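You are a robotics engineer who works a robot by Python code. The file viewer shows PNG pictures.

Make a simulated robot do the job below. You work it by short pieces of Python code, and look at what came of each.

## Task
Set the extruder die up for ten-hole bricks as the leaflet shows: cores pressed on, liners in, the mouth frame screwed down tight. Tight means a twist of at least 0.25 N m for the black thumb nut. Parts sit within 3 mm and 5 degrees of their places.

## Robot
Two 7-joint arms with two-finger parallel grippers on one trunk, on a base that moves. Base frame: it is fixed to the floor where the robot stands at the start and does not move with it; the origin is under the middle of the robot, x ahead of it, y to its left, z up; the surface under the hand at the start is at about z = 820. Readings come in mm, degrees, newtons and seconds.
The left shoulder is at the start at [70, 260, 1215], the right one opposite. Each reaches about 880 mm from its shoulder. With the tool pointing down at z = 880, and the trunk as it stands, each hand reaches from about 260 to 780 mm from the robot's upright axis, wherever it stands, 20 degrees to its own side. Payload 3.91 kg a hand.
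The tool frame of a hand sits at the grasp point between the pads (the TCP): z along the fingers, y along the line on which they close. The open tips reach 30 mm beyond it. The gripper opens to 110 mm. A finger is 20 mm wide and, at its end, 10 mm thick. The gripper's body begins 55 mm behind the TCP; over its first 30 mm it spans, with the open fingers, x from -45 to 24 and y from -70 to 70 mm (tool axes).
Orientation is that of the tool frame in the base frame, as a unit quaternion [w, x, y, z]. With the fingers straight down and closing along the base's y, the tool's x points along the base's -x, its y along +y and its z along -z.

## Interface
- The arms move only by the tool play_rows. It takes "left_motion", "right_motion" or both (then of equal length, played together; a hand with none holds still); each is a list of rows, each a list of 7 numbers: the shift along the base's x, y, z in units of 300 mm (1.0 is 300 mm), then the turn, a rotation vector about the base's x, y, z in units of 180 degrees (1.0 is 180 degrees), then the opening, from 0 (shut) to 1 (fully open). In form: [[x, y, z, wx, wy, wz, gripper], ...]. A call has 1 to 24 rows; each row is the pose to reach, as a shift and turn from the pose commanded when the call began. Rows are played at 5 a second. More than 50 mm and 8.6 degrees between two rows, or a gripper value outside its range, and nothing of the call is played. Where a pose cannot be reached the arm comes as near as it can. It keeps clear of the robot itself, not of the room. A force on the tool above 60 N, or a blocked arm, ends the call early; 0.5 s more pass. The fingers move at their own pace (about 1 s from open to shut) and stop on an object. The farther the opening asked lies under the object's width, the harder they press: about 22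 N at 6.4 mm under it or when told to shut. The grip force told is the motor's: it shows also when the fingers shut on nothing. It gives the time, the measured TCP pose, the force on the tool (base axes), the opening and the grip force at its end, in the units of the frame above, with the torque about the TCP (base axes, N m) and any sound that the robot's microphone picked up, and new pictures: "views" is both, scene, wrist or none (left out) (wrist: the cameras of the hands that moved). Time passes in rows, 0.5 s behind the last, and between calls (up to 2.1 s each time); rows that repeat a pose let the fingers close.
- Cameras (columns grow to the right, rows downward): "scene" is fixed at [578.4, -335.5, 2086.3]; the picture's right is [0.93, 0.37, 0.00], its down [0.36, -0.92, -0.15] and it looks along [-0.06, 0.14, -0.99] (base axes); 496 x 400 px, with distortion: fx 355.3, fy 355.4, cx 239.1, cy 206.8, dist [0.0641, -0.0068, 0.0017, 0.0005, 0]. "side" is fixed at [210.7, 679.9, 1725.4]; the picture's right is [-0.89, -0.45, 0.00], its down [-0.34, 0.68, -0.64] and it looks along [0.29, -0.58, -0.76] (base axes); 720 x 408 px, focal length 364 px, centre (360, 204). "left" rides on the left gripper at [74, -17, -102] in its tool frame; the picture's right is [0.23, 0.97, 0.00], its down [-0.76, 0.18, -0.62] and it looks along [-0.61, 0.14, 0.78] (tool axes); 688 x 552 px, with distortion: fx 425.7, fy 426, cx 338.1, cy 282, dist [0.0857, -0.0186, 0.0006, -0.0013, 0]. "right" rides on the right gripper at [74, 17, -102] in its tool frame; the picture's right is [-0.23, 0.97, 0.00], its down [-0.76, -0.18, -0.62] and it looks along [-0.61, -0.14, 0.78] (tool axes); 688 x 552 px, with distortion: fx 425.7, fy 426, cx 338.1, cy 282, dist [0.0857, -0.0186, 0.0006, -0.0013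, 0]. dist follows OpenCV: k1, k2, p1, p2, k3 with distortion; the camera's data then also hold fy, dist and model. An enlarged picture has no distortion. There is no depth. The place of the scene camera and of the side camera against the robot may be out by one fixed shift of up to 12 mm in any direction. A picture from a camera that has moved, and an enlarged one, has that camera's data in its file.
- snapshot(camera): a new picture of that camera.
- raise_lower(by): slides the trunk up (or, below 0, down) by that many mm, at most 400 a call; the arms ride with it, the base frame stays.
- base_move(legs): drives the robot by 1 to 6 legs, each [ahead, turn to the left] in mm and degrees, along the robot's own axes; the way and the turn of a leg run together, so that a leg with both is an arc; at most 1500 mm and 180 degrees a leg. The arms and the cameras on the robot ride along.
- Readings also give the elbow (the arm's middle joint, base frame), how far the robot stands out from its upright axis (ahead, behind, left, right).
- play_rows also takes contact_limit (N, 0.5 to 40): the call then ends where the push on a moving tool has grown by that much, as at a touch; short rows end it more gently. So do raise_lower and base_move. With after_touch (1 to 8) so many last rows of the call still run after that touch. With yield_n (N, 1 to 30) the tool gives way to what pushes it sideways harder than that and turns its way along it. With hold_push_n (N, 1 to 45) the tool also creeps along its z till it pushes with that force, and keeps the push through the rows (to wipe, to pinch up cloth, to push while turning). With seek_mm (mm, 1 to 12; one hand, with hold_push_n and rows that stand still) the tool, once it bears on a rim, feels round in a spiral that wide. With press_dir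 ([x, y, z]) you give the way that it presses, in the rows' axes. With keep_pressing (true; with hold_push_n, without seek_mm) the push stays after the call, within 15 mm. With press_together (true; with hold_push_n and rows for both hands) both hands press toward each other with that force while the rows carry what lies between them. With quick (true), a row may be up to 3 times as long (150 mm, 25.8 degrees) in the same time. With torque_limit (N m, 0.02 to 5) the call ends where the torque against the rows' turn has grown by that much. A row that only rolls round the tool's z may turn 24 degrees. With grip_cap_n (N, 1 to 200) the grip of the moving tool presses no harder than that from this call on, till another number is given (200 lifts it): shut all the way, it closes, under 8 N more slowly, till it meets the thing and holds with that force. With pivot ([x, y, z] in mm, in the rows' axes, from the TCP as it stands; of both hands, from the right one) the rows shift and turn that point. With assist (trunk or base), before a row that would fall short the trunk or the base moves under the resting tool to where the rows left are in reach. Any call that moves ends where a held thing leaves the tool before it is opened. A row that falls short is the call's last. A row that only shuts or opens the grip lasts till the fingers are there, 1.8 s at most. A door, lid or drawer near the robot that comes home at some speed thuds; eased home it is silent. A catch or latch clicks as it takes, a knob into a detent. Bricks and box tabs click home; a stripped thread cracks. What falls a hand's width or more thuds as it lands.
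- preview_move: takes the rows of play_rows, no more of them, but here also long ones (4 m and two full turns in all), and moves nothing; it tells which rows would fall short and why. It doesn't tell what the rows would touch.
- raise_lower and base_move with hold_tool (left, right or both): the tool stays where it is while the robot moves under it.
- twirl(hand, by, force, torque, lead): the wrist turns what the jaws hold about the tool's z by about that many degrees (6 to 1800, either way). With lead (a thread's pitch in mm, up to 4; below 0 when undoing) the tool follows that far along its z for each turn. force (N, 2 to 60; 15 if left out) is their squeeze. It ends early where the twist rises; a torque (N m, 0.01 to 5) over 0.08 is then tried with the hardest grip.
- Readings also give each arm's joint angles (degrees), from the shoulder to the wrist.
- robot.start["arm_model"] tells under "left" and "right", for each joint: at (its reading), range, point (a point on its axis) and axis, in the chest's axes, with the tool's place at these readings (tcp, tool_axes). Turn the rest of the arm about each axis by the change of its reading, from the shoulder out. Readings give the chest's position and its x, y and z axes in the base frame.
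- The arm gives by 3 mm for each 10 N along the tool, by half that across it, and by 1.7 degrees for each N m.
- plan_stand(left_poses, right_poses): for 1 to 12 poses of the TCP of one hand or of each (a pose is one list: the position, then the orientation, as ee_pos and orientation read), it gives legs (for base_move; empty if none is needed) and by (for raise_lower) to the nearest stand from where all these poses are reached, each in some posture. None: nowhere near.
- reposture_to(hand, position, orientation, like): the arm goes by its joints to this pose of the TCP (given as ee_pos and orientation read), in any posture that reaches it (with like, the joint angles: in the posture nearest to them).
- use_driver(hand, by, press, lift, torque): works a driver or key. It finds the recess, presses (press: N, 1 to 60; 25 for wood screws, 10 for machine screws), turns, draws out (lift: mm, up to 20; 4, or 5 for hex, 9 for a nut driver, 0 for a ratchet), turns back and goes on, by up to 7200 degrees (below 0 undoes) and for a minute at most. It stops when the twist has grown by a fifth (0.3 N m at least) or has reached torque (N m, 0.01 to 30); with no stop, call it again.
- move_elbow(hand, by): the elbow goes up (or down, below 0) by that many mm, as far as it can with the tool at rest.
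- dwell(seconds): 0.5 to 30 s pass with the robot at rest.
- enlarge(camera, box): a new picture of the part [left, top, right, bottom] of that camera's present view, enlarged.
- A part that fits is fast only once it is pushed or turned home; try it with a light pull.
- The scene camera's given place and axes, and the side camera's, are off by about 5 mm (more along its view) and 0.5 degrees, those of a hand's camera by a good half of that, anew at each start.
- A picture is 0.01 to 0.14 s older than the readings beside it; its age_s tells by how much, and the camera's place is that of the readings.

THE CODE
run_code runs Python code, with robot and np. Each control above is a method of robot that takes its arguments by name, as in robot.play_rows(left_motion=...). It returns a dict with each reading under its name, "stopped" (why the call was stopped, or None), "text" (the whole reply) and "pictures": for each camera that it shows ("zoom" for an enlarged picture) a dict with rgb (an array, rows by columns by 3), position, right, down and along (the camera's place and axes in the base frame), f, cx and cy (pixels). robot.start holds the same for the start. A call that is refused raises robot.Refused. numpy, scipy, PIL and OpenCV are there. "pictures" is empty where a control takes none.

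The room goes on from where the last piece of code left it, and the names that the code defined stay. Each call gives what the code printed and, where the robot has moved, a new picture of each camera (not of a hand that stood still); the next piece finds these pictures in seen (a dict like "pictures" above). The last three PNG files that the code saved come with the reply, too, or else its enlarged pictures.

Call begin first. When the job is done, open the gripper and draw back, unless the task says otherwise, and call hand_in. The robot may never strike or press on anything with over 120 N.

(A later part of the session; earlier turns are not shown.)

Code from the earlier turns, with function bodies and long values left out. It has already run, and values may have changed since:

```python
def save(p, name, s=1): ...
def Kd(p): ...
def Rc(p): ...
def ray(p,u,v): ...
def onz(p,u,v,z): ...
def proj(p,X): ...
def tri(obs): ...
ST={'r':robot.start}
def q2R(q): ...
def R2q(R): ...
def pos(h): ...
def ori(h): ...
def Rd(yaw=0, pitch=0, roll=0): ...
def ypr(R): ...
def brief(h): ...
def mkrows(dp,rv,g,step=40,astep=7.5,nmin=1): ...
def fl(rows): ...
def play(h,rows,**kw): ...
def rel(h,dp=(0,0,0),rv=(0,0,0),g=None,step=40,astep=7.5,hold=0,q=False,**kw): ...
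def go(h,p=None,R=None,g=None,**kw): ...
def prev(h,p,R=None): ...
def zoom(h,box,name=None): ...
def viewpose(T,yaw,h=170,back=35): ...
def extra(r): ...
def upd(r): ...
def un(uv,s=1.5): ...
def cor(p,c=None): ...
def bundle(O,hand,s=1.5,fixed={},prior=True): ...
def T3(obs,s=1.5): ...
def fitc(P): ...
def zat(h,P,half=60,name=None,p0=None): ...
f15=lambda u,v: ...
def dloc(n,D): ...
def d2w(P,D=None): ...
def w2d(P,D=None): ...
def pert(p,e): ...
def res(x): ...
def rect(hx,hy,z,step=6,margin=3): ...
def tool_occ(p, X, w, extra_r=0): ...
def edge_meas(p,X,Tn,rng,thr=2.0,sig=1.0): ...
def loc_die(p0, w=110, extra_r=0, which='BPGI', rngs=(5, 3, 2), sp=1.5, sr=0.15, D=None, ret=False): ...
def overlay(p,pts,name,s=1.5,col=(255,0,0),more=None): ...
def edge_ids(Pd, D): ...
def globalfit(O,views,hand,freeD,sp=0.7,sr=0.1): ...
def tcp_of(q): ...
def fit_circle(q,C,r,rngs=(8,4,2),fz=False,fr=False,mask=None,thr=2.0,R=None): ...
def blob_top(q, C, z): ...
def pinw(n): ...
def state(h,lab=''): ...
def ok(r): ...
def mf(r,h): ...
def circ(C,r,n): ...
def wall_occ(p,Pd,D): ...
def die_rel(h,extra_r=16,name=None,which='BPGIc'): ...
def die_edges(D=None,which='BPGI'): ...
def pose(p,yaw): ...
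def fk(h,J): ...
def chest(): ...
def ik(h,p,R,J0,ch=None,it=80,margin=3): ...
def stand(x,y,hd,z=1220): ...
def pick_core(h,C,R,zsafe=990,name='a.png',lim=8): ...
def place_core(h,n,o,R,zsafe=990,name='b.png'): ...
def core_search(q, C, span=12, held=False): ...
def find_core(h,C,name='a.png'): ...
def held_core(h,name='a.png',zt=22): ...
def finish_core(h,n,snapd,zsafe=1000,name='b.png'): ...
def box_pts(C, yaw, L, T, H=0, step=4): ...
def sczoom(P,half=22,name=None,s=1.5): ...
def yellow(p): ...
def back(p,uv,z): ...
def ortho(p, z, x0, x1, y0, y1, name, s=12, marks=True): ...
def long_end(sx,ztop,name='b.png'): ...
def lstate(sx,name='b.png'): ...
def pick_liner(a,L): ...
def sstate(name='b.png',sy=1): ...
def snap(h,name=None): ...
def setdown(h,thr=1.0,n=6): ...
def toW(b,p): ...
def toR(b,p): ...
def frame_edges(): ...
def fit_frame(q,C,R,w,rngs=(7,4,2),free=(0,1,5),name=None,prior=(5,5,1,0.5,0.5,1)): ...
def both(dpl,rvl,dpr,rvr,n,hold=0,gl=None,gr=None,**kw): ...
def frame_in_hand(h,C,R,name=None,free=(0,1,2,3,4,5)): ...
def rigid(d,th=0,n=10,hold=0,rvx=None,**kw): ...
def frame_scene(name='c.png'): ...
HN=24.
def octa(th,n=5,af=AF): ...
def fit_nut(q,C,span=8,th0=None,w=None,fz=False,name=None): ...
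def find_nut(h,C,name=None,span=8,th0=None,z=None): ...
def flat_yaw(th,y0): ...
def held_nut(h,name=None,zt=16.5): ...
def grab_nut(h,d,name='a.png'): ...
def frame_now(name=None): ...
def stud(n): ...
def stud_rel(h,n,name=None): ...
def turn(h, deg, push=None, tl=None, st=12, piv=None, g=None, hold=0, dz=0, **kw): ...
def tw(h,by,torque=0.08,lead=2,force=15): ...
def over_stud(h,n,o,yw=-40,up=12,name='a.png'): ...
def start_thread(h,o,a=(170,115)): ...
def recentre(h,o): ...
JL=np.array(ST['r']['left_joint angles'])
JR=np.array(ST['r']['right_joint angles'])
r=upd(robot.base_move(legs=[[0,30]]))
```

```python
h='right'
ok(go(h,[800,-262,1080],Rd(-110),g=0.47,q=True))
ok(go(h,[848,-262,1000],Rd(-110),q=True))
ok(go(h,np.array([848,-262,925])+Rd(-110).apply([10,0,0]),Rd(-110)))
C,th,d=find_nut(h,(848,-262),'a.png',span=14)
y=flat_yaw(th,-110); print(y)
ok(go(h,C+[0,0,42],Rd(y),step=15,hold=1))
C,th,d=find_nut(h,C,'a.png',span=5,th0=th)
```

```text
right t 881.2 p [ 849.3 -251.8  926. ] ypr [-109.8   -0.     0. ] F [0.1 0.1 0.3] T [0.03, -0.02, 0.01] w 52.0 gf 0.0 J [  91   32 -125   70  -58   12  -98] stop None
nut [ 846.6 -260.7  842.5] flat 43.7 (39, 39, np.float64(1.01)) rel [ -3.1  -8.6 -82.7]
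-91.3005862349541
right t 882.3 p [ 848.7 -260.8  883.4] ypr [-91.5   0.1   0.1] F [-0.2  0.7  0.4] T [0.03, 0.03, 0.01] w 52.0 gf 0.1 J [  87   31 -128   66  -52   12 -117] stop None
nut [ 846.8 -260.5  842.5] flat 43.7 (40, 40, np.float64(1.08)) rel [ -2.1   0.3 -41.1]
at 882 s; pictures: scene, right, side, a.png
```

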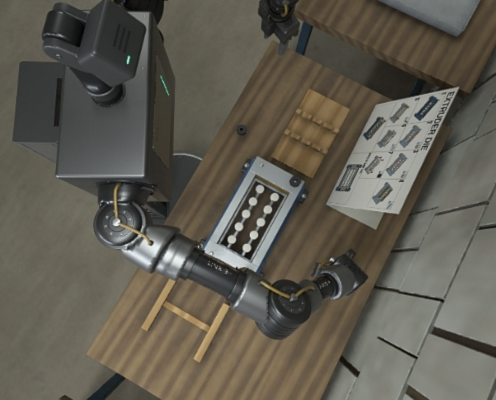

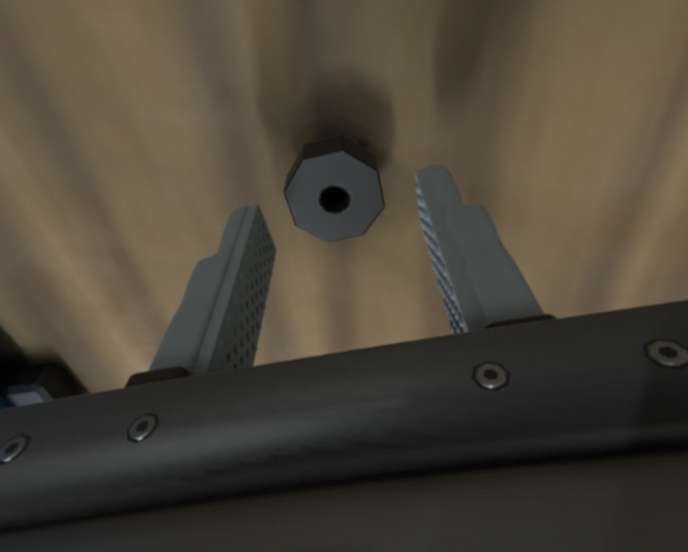

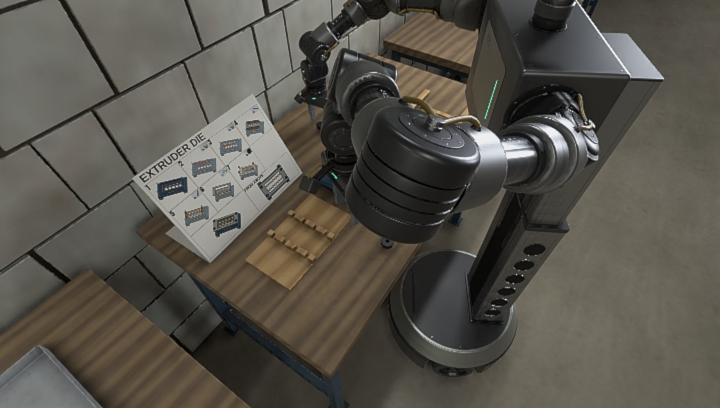

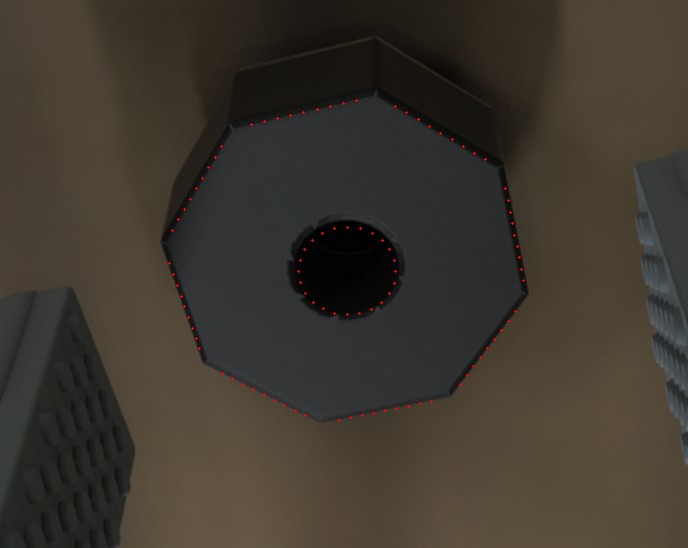

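```python
o3=grab_nut('right',d+ori('right').apply([-0.7,0,0]),'b.png')
ok(rel('right',(0,0,130),step=30,q=True))
ok(go('right',[720,-330,1050],Rd(-60)))
h='left'
ok(go(h,[425,170,1030],Rd(-110),g=0.47))
ok(go(h,np.array([403,120,925])+Rd(-110).apply([10,0,0]),Rd(-110),step=25))
C,th,d=find_nut(h,(403,120),'a.png',span=14)
```

```text
width 34.6
right t 886.2 p [ 847.8 -261.4  893.4] ypr [-91.3  -0.    0. ] F [ 1.2 -0.2  0. ] T [0.05, 0.0, -0.01] w 34.6 gf 22.0 J [  88   32 -127   68  -53   12 -117] stop None
held nut [0.71, 0.37, 16.5] (30, 30, np.float64(1.18)) hole [0.72, 0.25, 16.5] 5.68 (45, 60)
right t 889.2 p [ 722.  -333.  1051.5] ypr [-60.   -0.2   0.1] F [ 0.7 -0.9 -0.3] T [0.02, 0.02, 0.03] w 34.6 gf 21.3 J [ 114   55 -126  115  -69    5 -131] stop None
left t 890.8 p [ 421.4  170.2 1031.3] ypr [-110.2    0.1   -0.2] F [ 0.1 -0.1 -0.4] T [0.0, 0.04, -0.04] w 51.9 gf 0.0 J [ 105   23 -117  138  -66   -6   68] stop None
left t 892.2 p [411.7 129.8 924.2] ypr [-109.8   -0.2   -0. ] F [-0.7 -0.4 -0.6] T [-0.02, 0.0, -0.03] w 51.9 gf 0.1 J [  87   15 -122  130  -65  -23   69] stop None
nut [402.6 120.7 842.5] flat 10.1 (30, 30, np.float64(1.05)) rel [ -7.4 -10.  -79.6]
at 892 s; pictures: scene, right, left, side, b.png, a.png
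```

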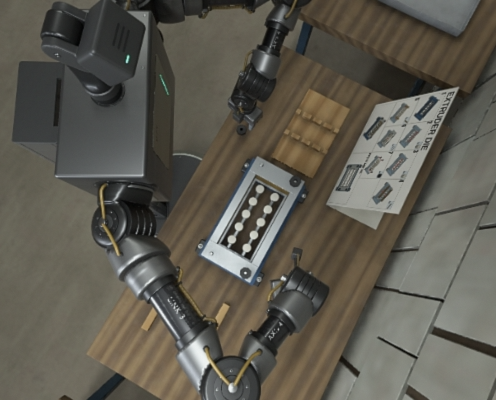

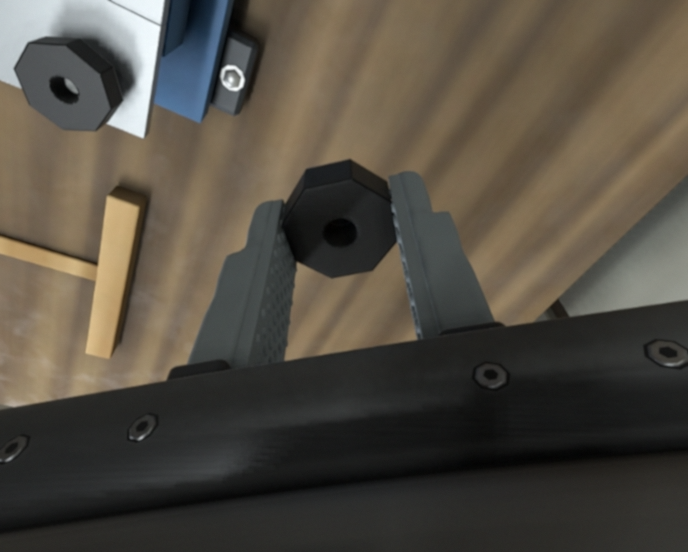

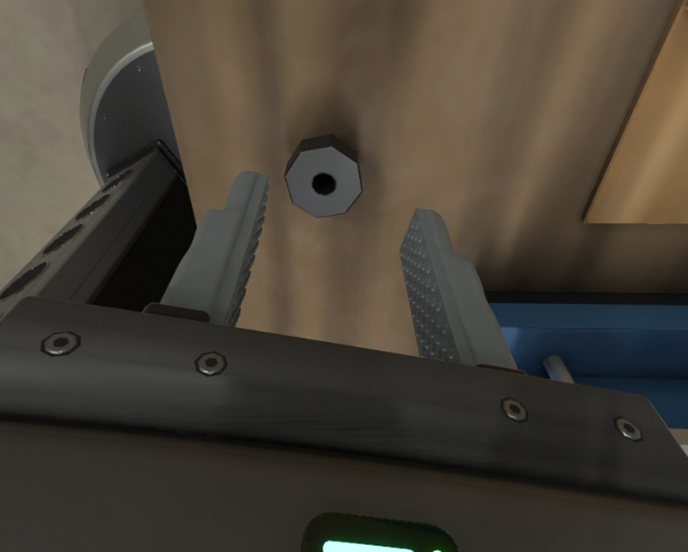

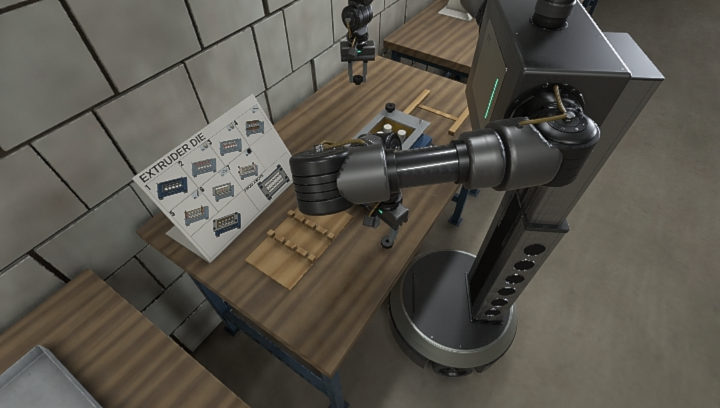

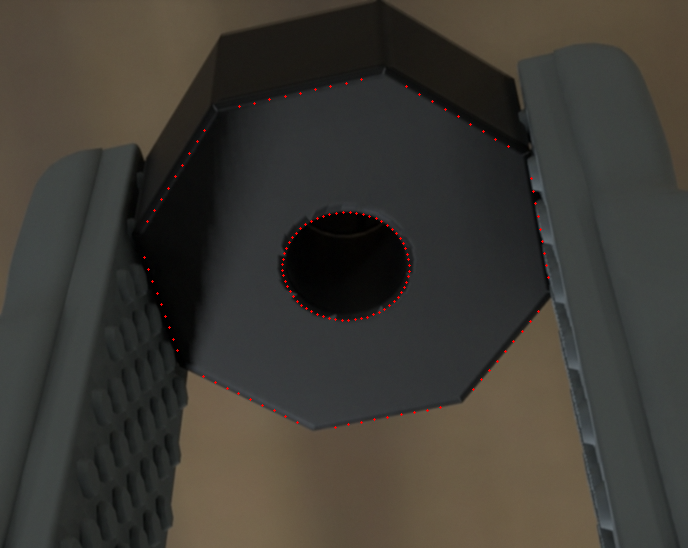

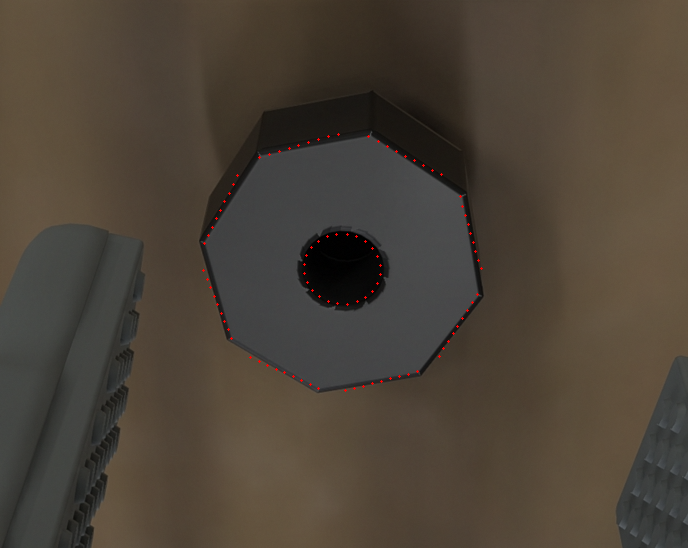

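```python
y=flat_yaw(th,-110); print(y)
ok(go(h,C+[0,0,42],Rd(y),step=15,hold=1))
C,th,d=find_nut(h,C,'a.png',span=5)
y=flat_yaw(th,y); print(y)
```

```text
-124.94486181958975
left t 893.3 p [400.1 121.4 883.2] ypr [-125.2    0.2    0.3] F [-0.3 -0.3 -0.7] T [0.0, 0.0, 0.01] w 51.9 gf 0.1 J [  81   14 -124  126  -64  -28   51] stop None
nut [403.5 119.9 842.5] flat 3.5 (39, 39, np.float64(1.11)) rel [  3.8  -0.7 -38.5]
-131.5450026324452
at 893 s; pictures: scene, left, side, a.png
```

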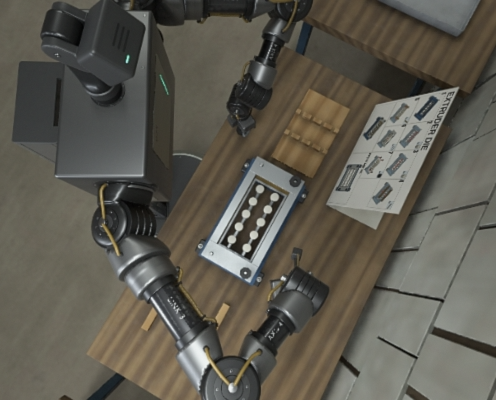

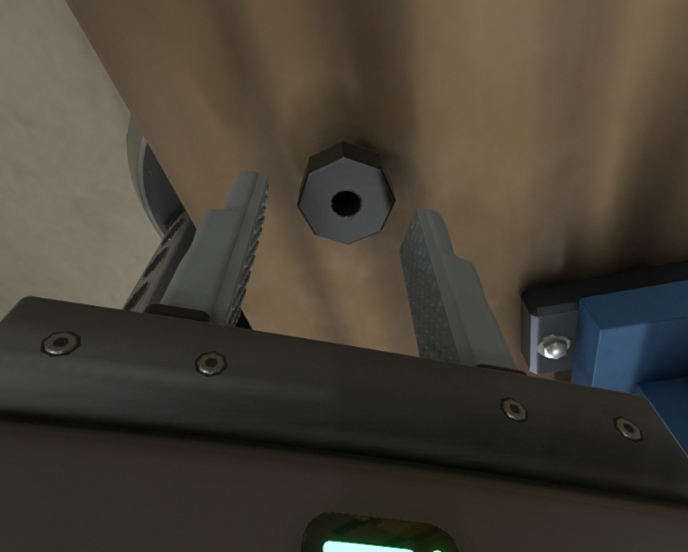

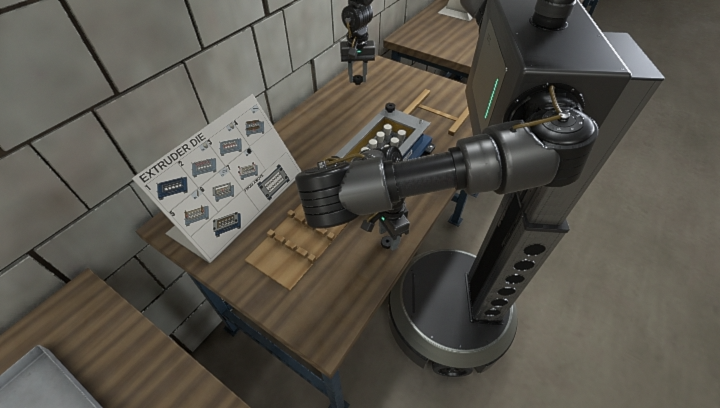

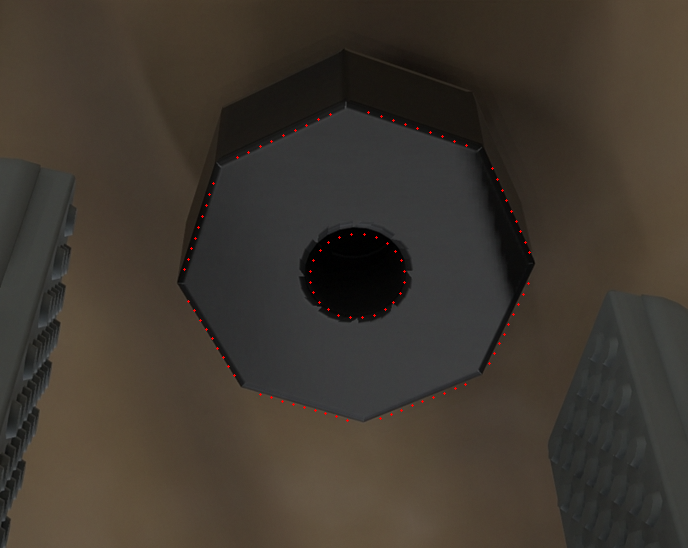

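```python
ok(rel(h,d+[0,0,40],(Rd(y)*ori(h).inv()).as_rotvec(),hold=2))
C,th,d=find_nut(h,C,'a.png',span=4,th0=th)
o4=grab_nut('left',d+ori('left').apply([-0.3,0,0]),'b.png')
ok(rel('left',(10,15,125),step=25))
```

```text
left t 893.9 p [404.8 120.6 884.6] ypr [-131.5   -0.    -0.1] F [ 0.  -0.4 -0.8] T [0.03, 0.02, -0.01] w 51.9 gf 0.1 J [  82   13 -125  125  -63  -27   46] stop None
nut [404.  121.  842.5] flat 3.8 (36, 36, np.float64(1.09)) rel [ -0.7   0.5 -40.7]
width 34.4
left t 897.6 p [402.6 120.9 896.4] ypr [-131.3   -0.    -0.1] F [ 0.3 -0.2 -0.1] T [0.01, -0.01, 0.0] w 34.4 gf 22.2 J [  83   13 -124  127  -64  -26   47] stop None
held nut [-0.82, 0.38, 16.5] (30, 30, np.float64(0.97)) hole [-0.87, 0.18, 16.5] 5.64 (50, 60)
left t 899.4 p [ 414.8  136.6 1021.4] ypr [-131.3   -0.    -0.1] F [ 0.9 -0.4 -0.4] T [-0.01, -0.01, 0.01] w 34.4 gf 21.9 J [ 102   16 -115  140  -67   -9   56] stop None
at 899 s; pictures: scene, left, side, a.png, b.png
```

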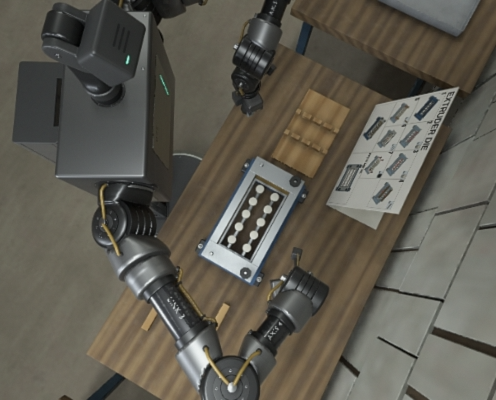

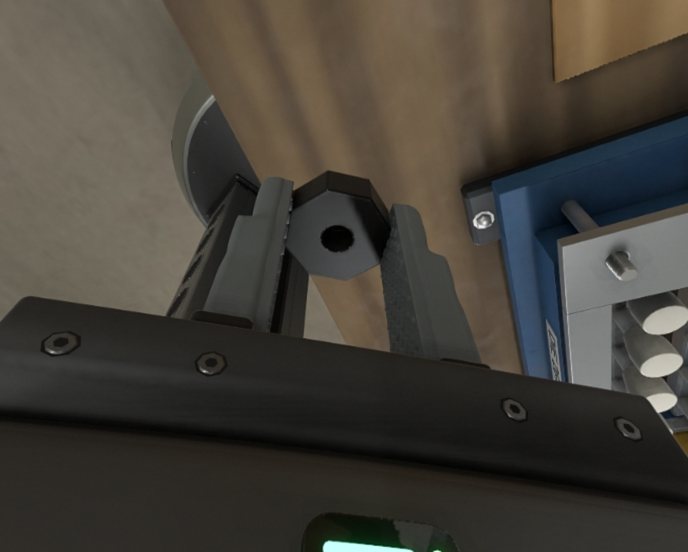

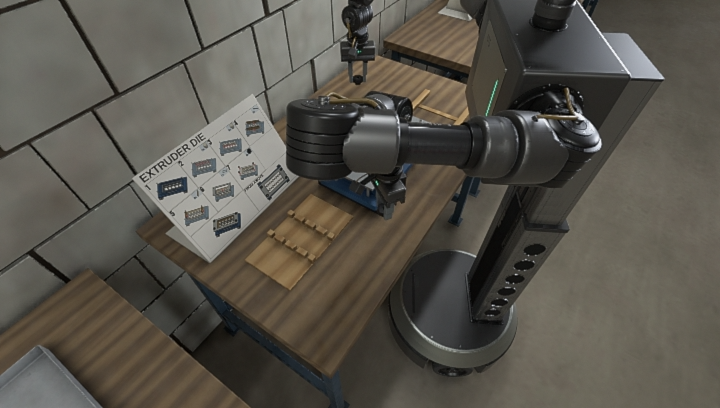

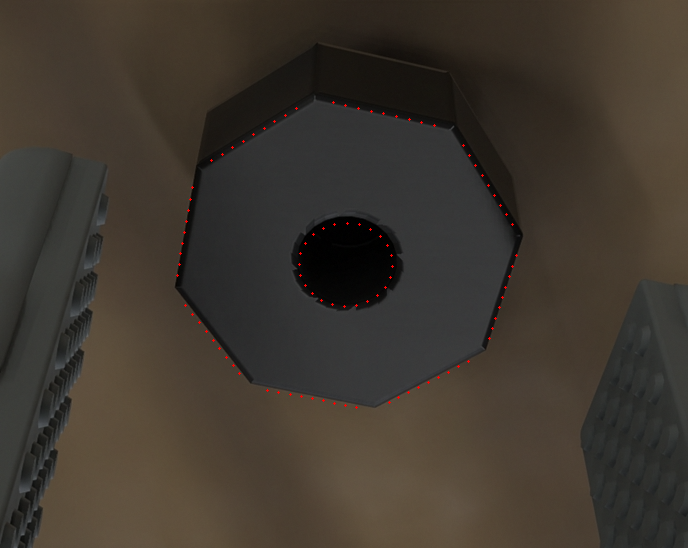

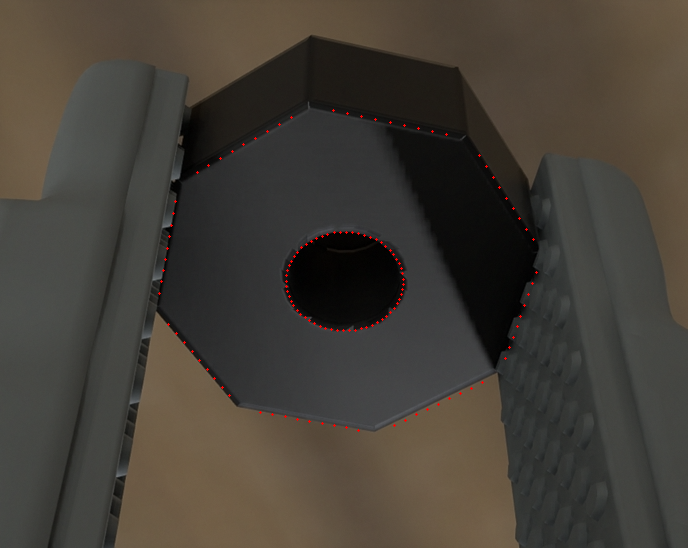

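```python
ok(go('right',[690,-220,1060],Rd(-30)))
ok(go('left',[450,190,1050],Rd(-60)))
r=upd(robot.base_move(legs=[[0,-29.5],[-50,0]])); print(r['stopped'],r['robot x, y, heading']); brief('left'); brief('right')
```

```text
right t 901.1 p [ 687.8 -219.9 1061.5] ypr [-30.   -0.3   0.2] F [ 0.  -0.2  0.1] T [0.02, -0.03, 0.01] w 34.6 gf 21.8 J [ 111   39 -121  119  -67    6 -141] stop None
left t 903.5 p [ 450.   192.  1047.6] ypr [-60.2   0.2  -0.3] F [ 0.   0.2 -0.5] T [0.0, -0.01, -0.02] w 34.4 gf 22.3 J [ 107   26 -117  133  -65   -1  111] stop None
None [107.2, -126.6, -7.7]
left t 906.6 p [ 522.1   12.1 1047.4] ypr [-89.2  -0.1  -0.4] F [-0.1 -0.5 -0.2] T [-0.01, 0.03, 0.03] w 34.4 gf 22.2 J [ 108   26 -117  133  -66   -1  111] stop None
right t 906.6 p [ 527.7 -461.7 1058.2] ypr [-59.6   0.   -0.3] F [ 0.5  0.4 -0.8] T [0.02, 0.05, -0.03] w 34.6 gf 21.3 J [ 110   39 -121  119  -67    6 -141] stop None
at 907 s; pictures: scene, right, left, side
```

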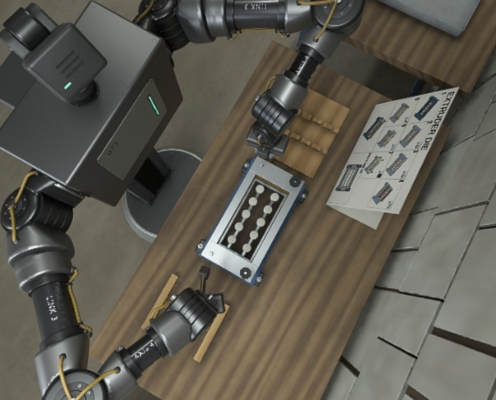

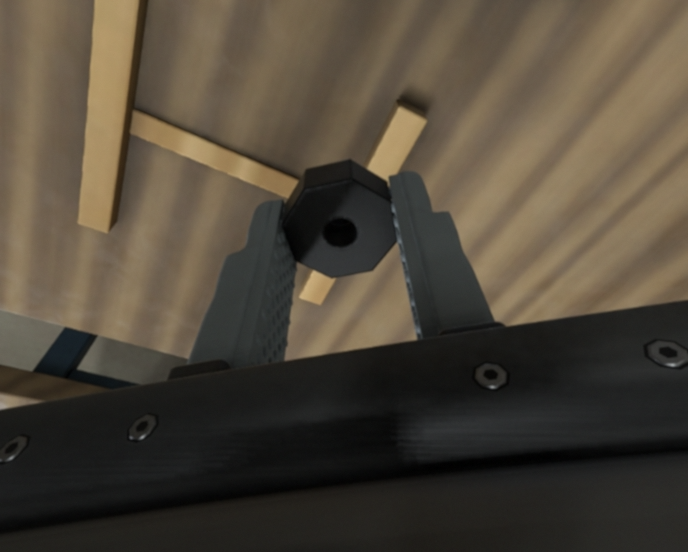

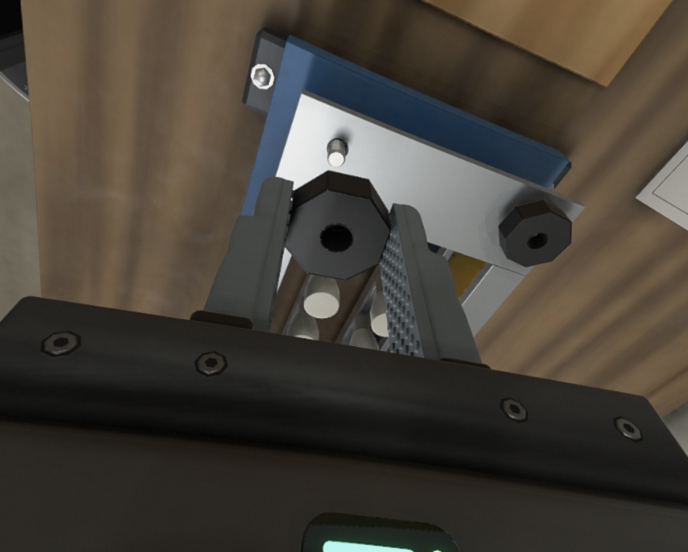

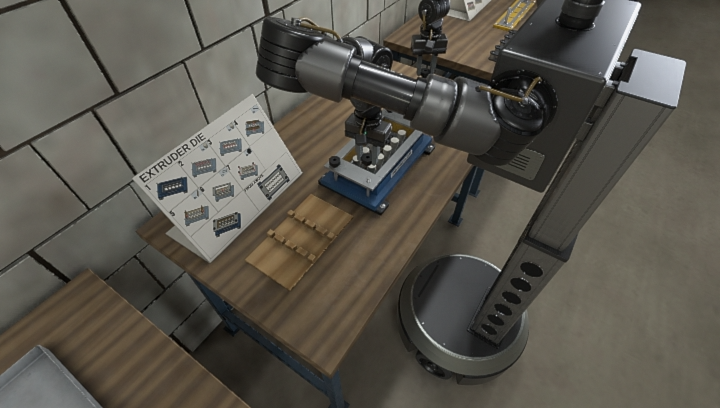

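```python
e=over_stud('left','nl',o4,yw=-45)
```

```text
stud-tcp [ -0.1   1.4 -52.6] (89, 92) shift [ 0.1 -0.5  0.5]
  stud - foot [ -0.9   2.  -12.1]
  stud-tcp [  1.2  -1.1 -52.3] (95, 97) shift [1.  1.2 0.3]
  stud - foot [  0.4  -0.4 -11.8]
left t 910.1 p [521.8   2.4 989.6] ypr [-44.8   0.2  -0.2] F [ 0.   0.1 -0.2] T [0.04, -0.03, 0.0] w 34.4 gf 21.8 J [  98   24 -120  127  -64  -10  153] stop None
at 910 s; pictures: scene, left, side, a.png
```

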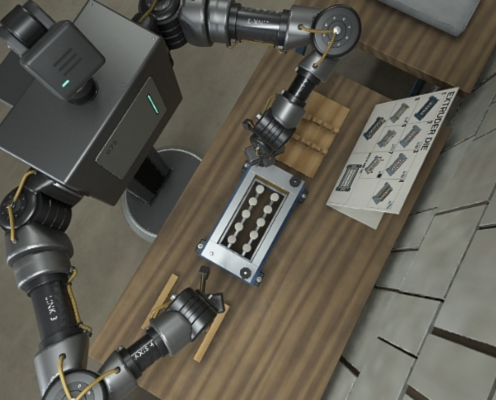

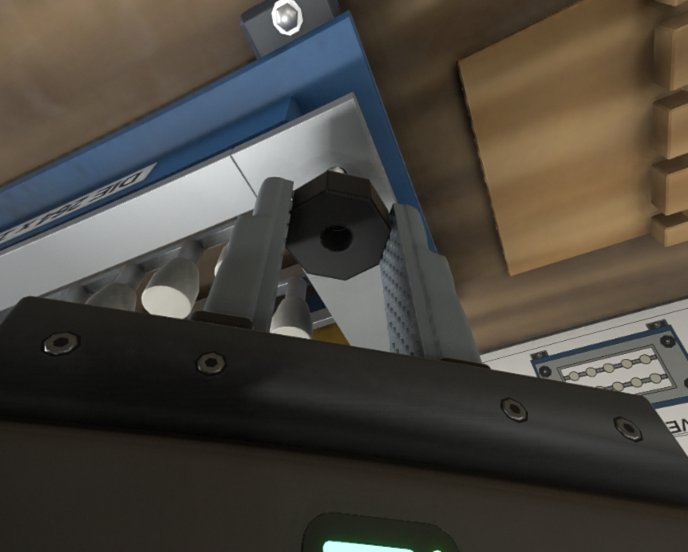

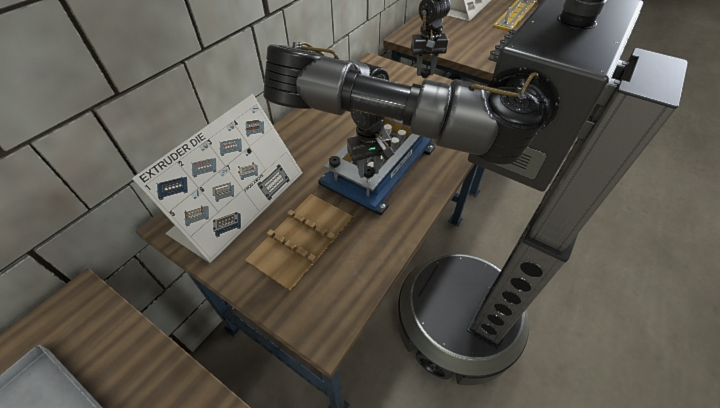

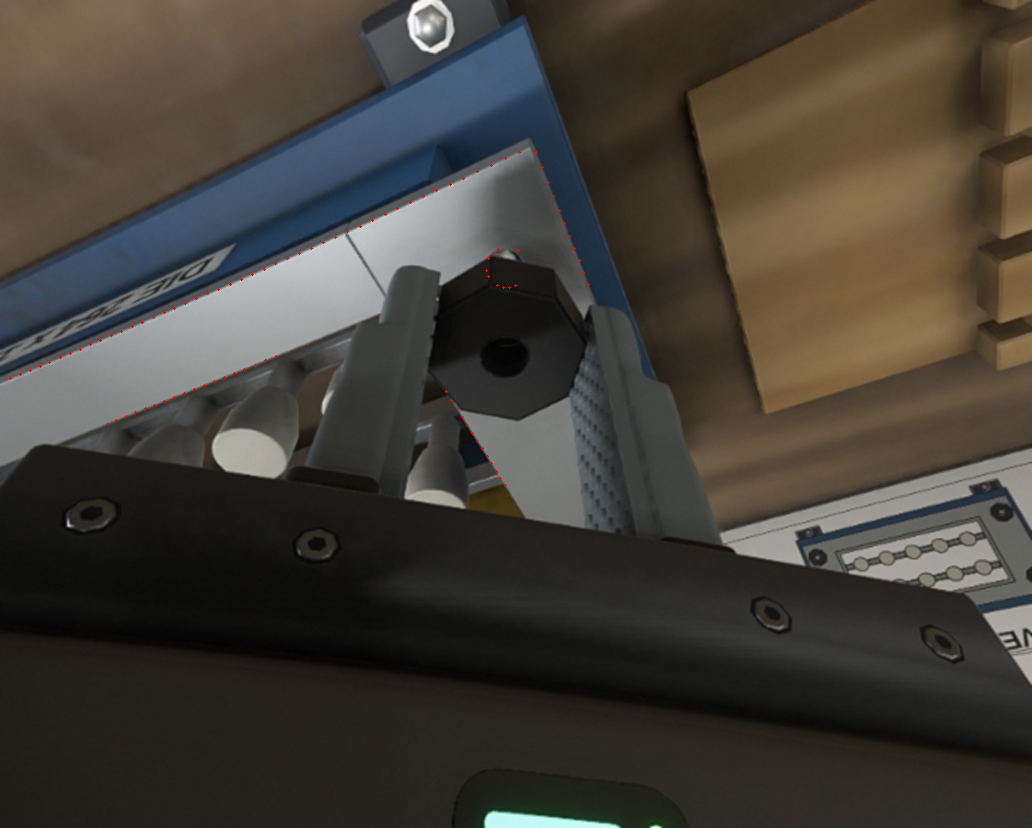

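```python
r=rel('left',(0.2,-0.2,-22),step=1.5,contact_limit=3)
d,q=stud_rel('left','nl'); print(d-ori('left').apply(o4+np.array([0,0,HN])))
```

```text
! stopped in row 15 (left hand): the force on the tool changed by as much as was asked; the commanded pose now lies on the row's line, as far along as the tool got
left t 913.6 p [522.1   0.1 970.3] ypr [-44.8   0.2  -0.2] F [ 1.  -1.9  0.7] T [-0.09, -0.02, 0.01] w 34.4 gf 22.2 J [  96   23 -121  126  -63  -12  151] stop stopped in row 15 (left hand): the force on the tool changed by as much as was asked; the commanded pose now lies on the row's line, as far along as the tool got
  stud-tcp [  0.7   0.1 -33.5] (76, 72) shift [-0.7  0.6 -0.4]
[-0.   0.8  7. ]
at 914 s; pictures: scene, left, side
```

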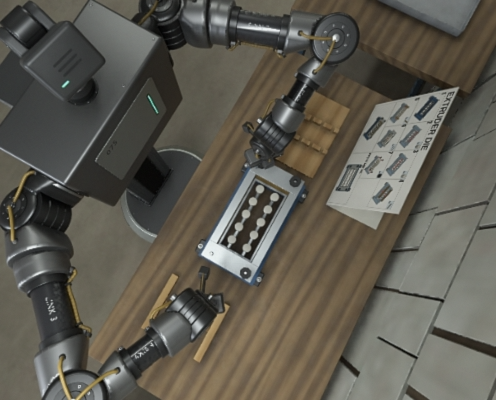

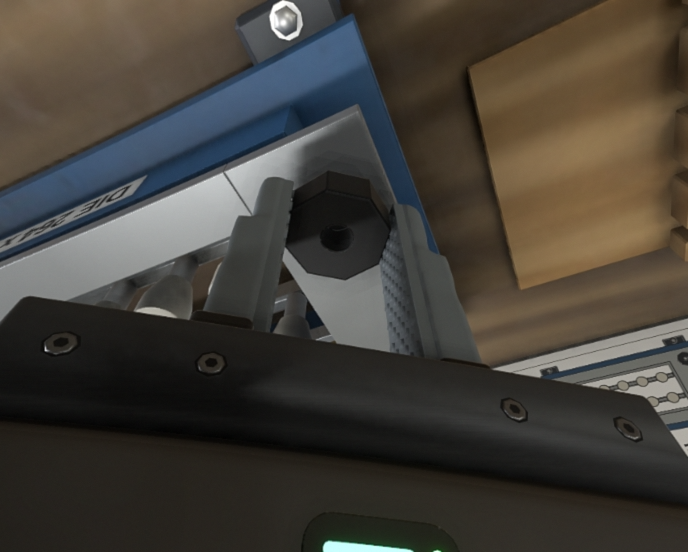

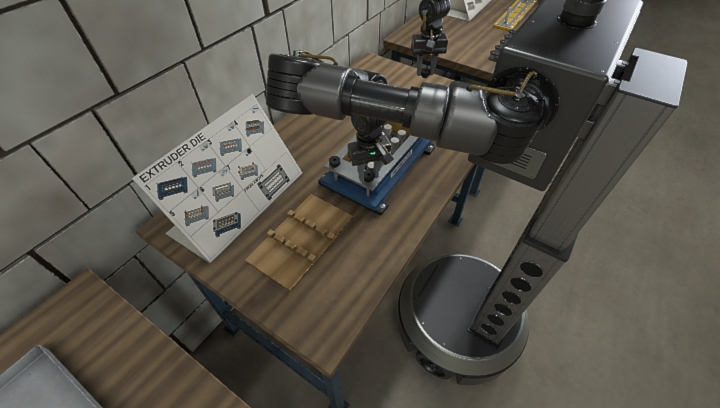

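```python
f=start_thread('left',o4)
```

```text
left t 914.6 p [522.1   0.1 970.3] ypr [-44.8   0.2  -0.2] F [ 0.9 -2.6  3.4] T [-0.02, -0.01, 0.01] w 34.4 gf 22.0 J [  96   23 -121  125  -63  -12  151] stop None
left t 919.2 p [523.9  -1.  969.3] ypr [145.2  -0.2   0.4] F [ 0.  -3.2  5.8] T [-0.05, 0.01, 0.04] w 34.4 gf 21.7 J [  96   23 -121  125  -62  -11  -20] stop None
  heard None meanF None
left t 922.4 p [522.5  -0.2 970.3] ypr [30.4 -0.4 -0.1] F [-1.2 -4.7  1.8] T [0.18, 0.1, 0.01] w 34.4 gf 22.5 J [  96   23 -122  125  -62  -12 -134] stop None
  heard None meanF None
left t 923.8 p [522.5  -0.2 970.3] ypr [30.4 -0.4 -0. ] F [-1.6 -3.5 -4.9] T [-0.02, 0.02, -0.02] w 34.4 gf 22.4 J [  96   23 -122  125  -62  -11 -134] stop None
pull [-2.  -3.5 -5.4]
at 924 s; pictures: scene, left, side
```

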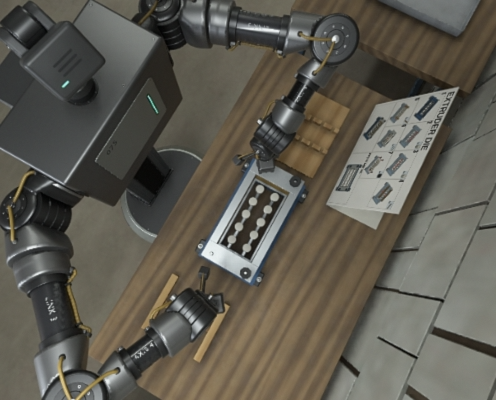

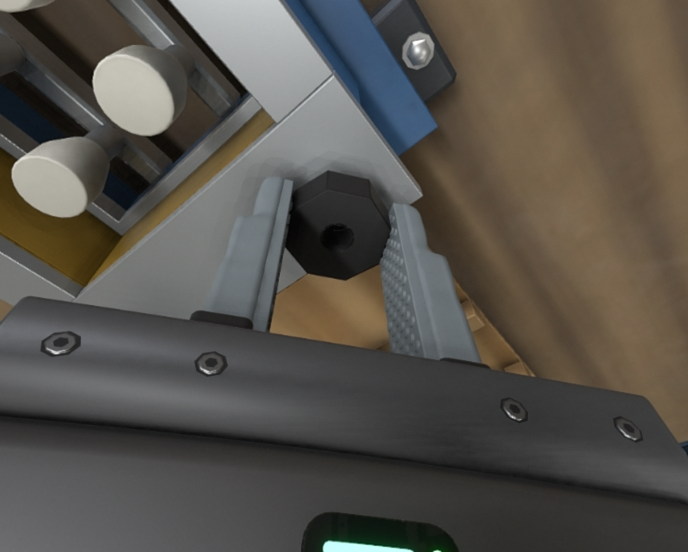

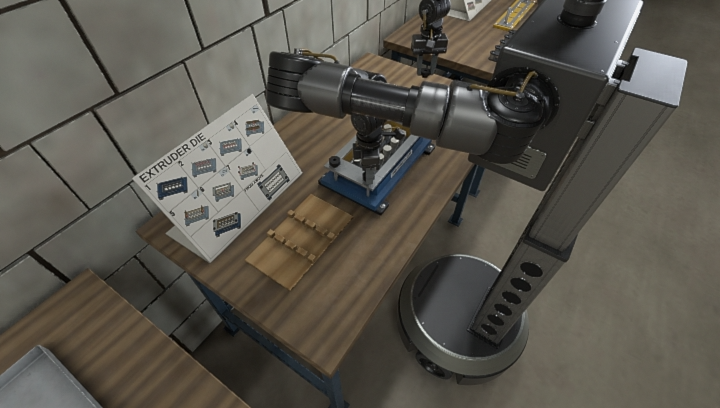

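```python
r=rel('left',(-0.4,-0.7,-2.5),hold=2); print(mf(r,'left'))
rel('left',g=0.44,hold=2)
r=tw('left',1400,lead=1.5)
if not r['stopped']: r=tw('left',700,lead=1.5)
```

```text
left t 924.5 p [522.5  -0.2 970.3] ypr [30.4 -0.4 -0.1] F [ 0.7 -2.9  0.7] T [-0.01, 0.02, -0.01] w 34.4 gf 21.7 J [  96   23 -122  125  -62  -12 -134] stop None
[-0.  -2.6  0.7]
left t 925.5 p [521.1   0.2 968.1] ypr [29.9 -0.3 -0.3] F [-0.2 -0.3  0.6] T [0.01, -0.03, 0.0] w 48.5 gf 0.0 J [  96   23 -122  125  -62  -12 -134] stop None
   ! fingers rolled: 920.0
   ! strokes: 6
fingers rolled: 920.0
strokes: 6
left t 986.0 p [524.9  -0.  964.3] ypr [10.  -0.5  0.4] F [ 0.4  0.1 -0.1] T [-0.03, 0.05, -0.01] w 53.7 gf 0.1 J [  80   28  -98  123  -84  -14 -157] stop None
   ! fingers rolled: 221.0
   ! strokes: 4
   ! stopped: the twist at the wrist rose to the torque asked for
fingers rolled: 221.0
strokes: 4
stopped: the twist at the wrist rose to the torque asked for
left t 1018.8 p [523.9   0.4 963.3] ypr [-163.1    0.6    0.1] F [-0.8 -0.5  0.8] T [0.0, 0.04, 0.02] w 52.9 gf 0.0 J [ 79  28 -97 123 -85 -14  30] stop the twist at the wrist rose to the torque asked for
at 1019 s; pictures: scene, left, side
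```

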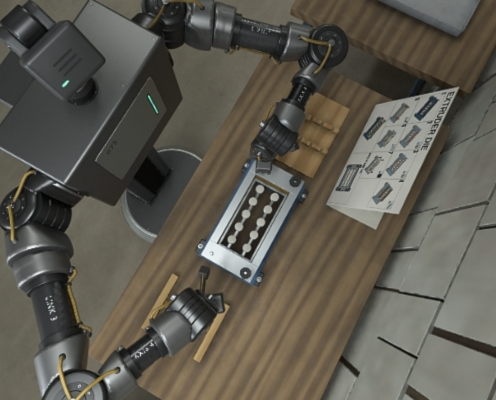

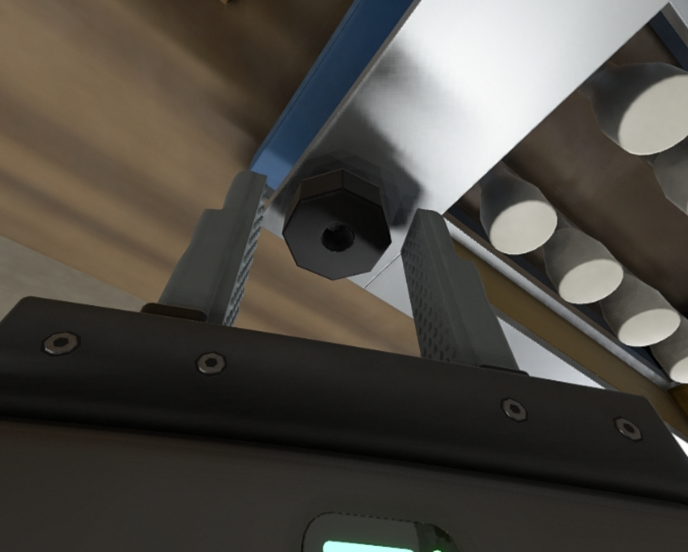

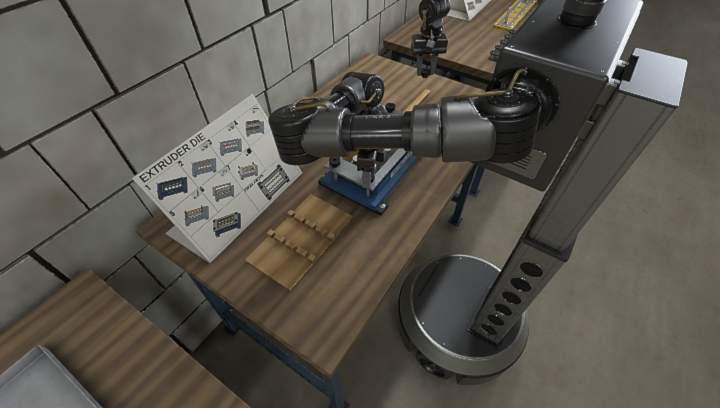

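```python
ok(rel('left',(0,0,50),step=20))
e=over_stud('right','nr',o3,yw=-40)
```

```text
left t 1019.9 p [ 522.2    0.4 1013.4] ypr [-163.     0.6    0.1] F [-0.6 -0.2 -0.2] T [0.02, 0.01, 0.01] w 52.9 gf 0.1 J [  92   27 -104  128  -78   -7   35] stop None
  stud-tcp [ -0.7   3.8 -52.5] (85, 91) shift [ 1.2  1.2 -0.7]
  stud - foot [ -0.2   3.2 -12. ]
  stud-tcp [ -0.1   2.1 -53. ] (78, 87) shift [-0.6  1.6 -0. ]
  stud - foot [  0.5   1.6 -12.5]
  stud-tcp [ -0.6  -0.5 -52.6] (85, 95) shift [-0.2  1.2 -0.8]
  stud - foot [ -0.1  -1.1 -12.1]
right t 1025.5 p [ 478.8 -334.5  987.6] ypr [-40.3  -0.1  -0. ] F [-0.5 -0.3 -0.1] T [-0.02, -0.02, -0.02] w 34.6 gf 21.8 J [  99   20 -119  126  -64   -7 -136] stop None
at 1026 s; pictures: scene, right, left, side, a.png
```

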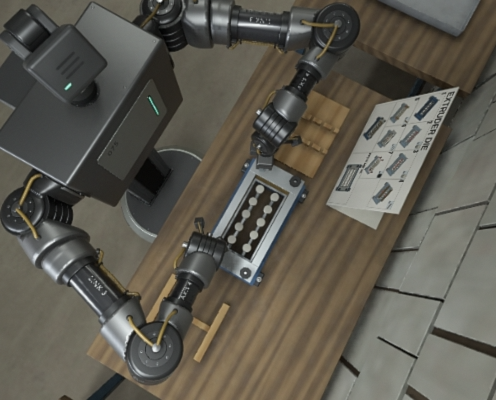

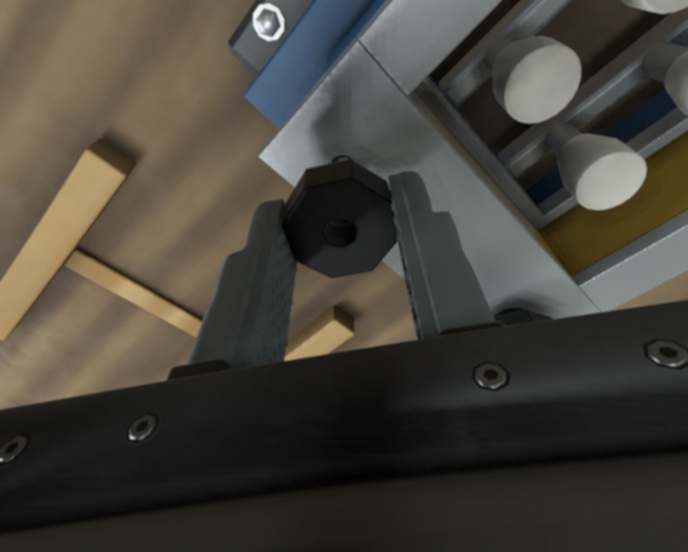

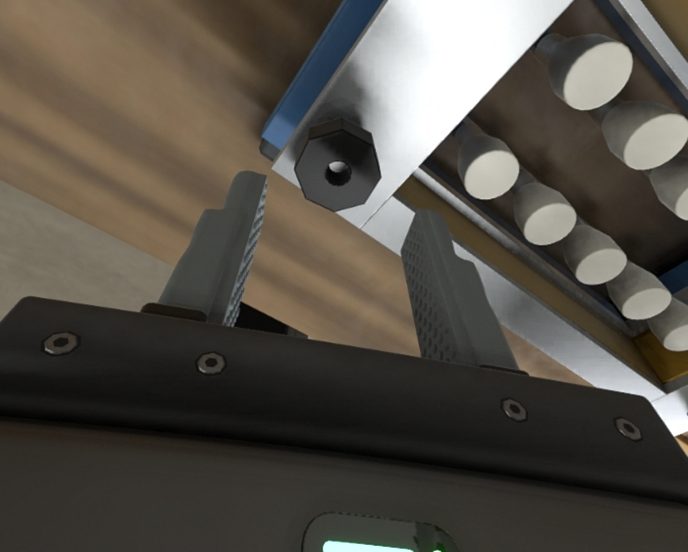

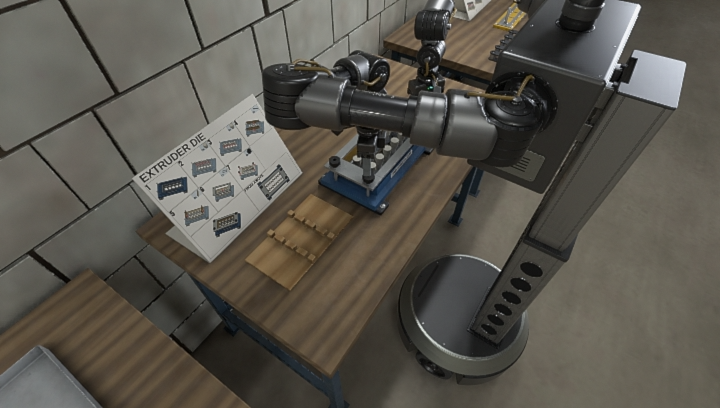

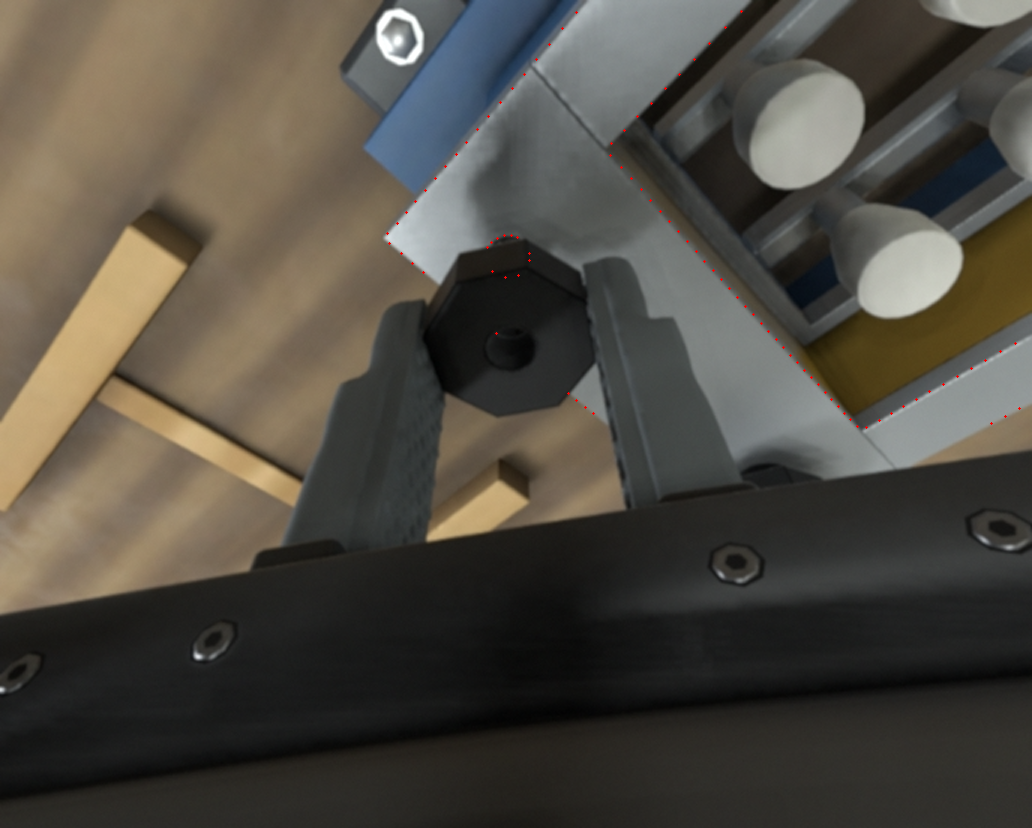

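```python
d,q=stud_rel('right','nr'); e=d-ori('right').apply(o3+np.array([0,0,HN])); print(e)
r=rel('right',(e[0]*.5,e[1]*.5,-7),step=3,contact_limit=3,q=True)
d,q=stud_rel('right','nr'); e=d-ori('right').apply(o3+np.array([0,0,HN])); print(e)
r=rel('right',(e[0]*.6,e[1]*.6,-15),step=1.5,contact_limit=3)
d,q=stud_rel('right','nr'); print(d-ori('right').apply(o3+np.array([0,0,HN])))
```

```text
stud-tcp [ -0.4   1.4 -52.2] (83, 88) shift [-0.2  1.8 -0.8]
[  0.    0.8 -11.7]
  stud-tcp [ -0.3  -0.4 -45.7] (68, 77) shift [-0.1  1.4 -1.1]
[ 0.3 -1.  -5.2]
   ! stopped in row 9 (right hand): the force on the tool changed by as much as was asked; the commanded pose now lies on the row's line, as far along as the tool got
right t 1028.8 p [ 480.4 -333.8  973. ] ypr [-40.3  -0.    0. ] F [0.4 0.5 0. ] T [0.0, -0.03, 0.0] w 34.6 gf 21.6 J [  97   20 -119  124  -64   -9 -137] stop stopped in row 9 (right hand): the force on the tool changed by as much as was asked; the commanded pose now lies on the row's line, as far along as the tool got
  stud-tcp [ -0.8   0.1 -36.4] (65, 70) shift [ 0.5  1.2 -0.1]
[-0.4 -0.5  4.1]
at 1029 s; pictures: scene, right, side
```

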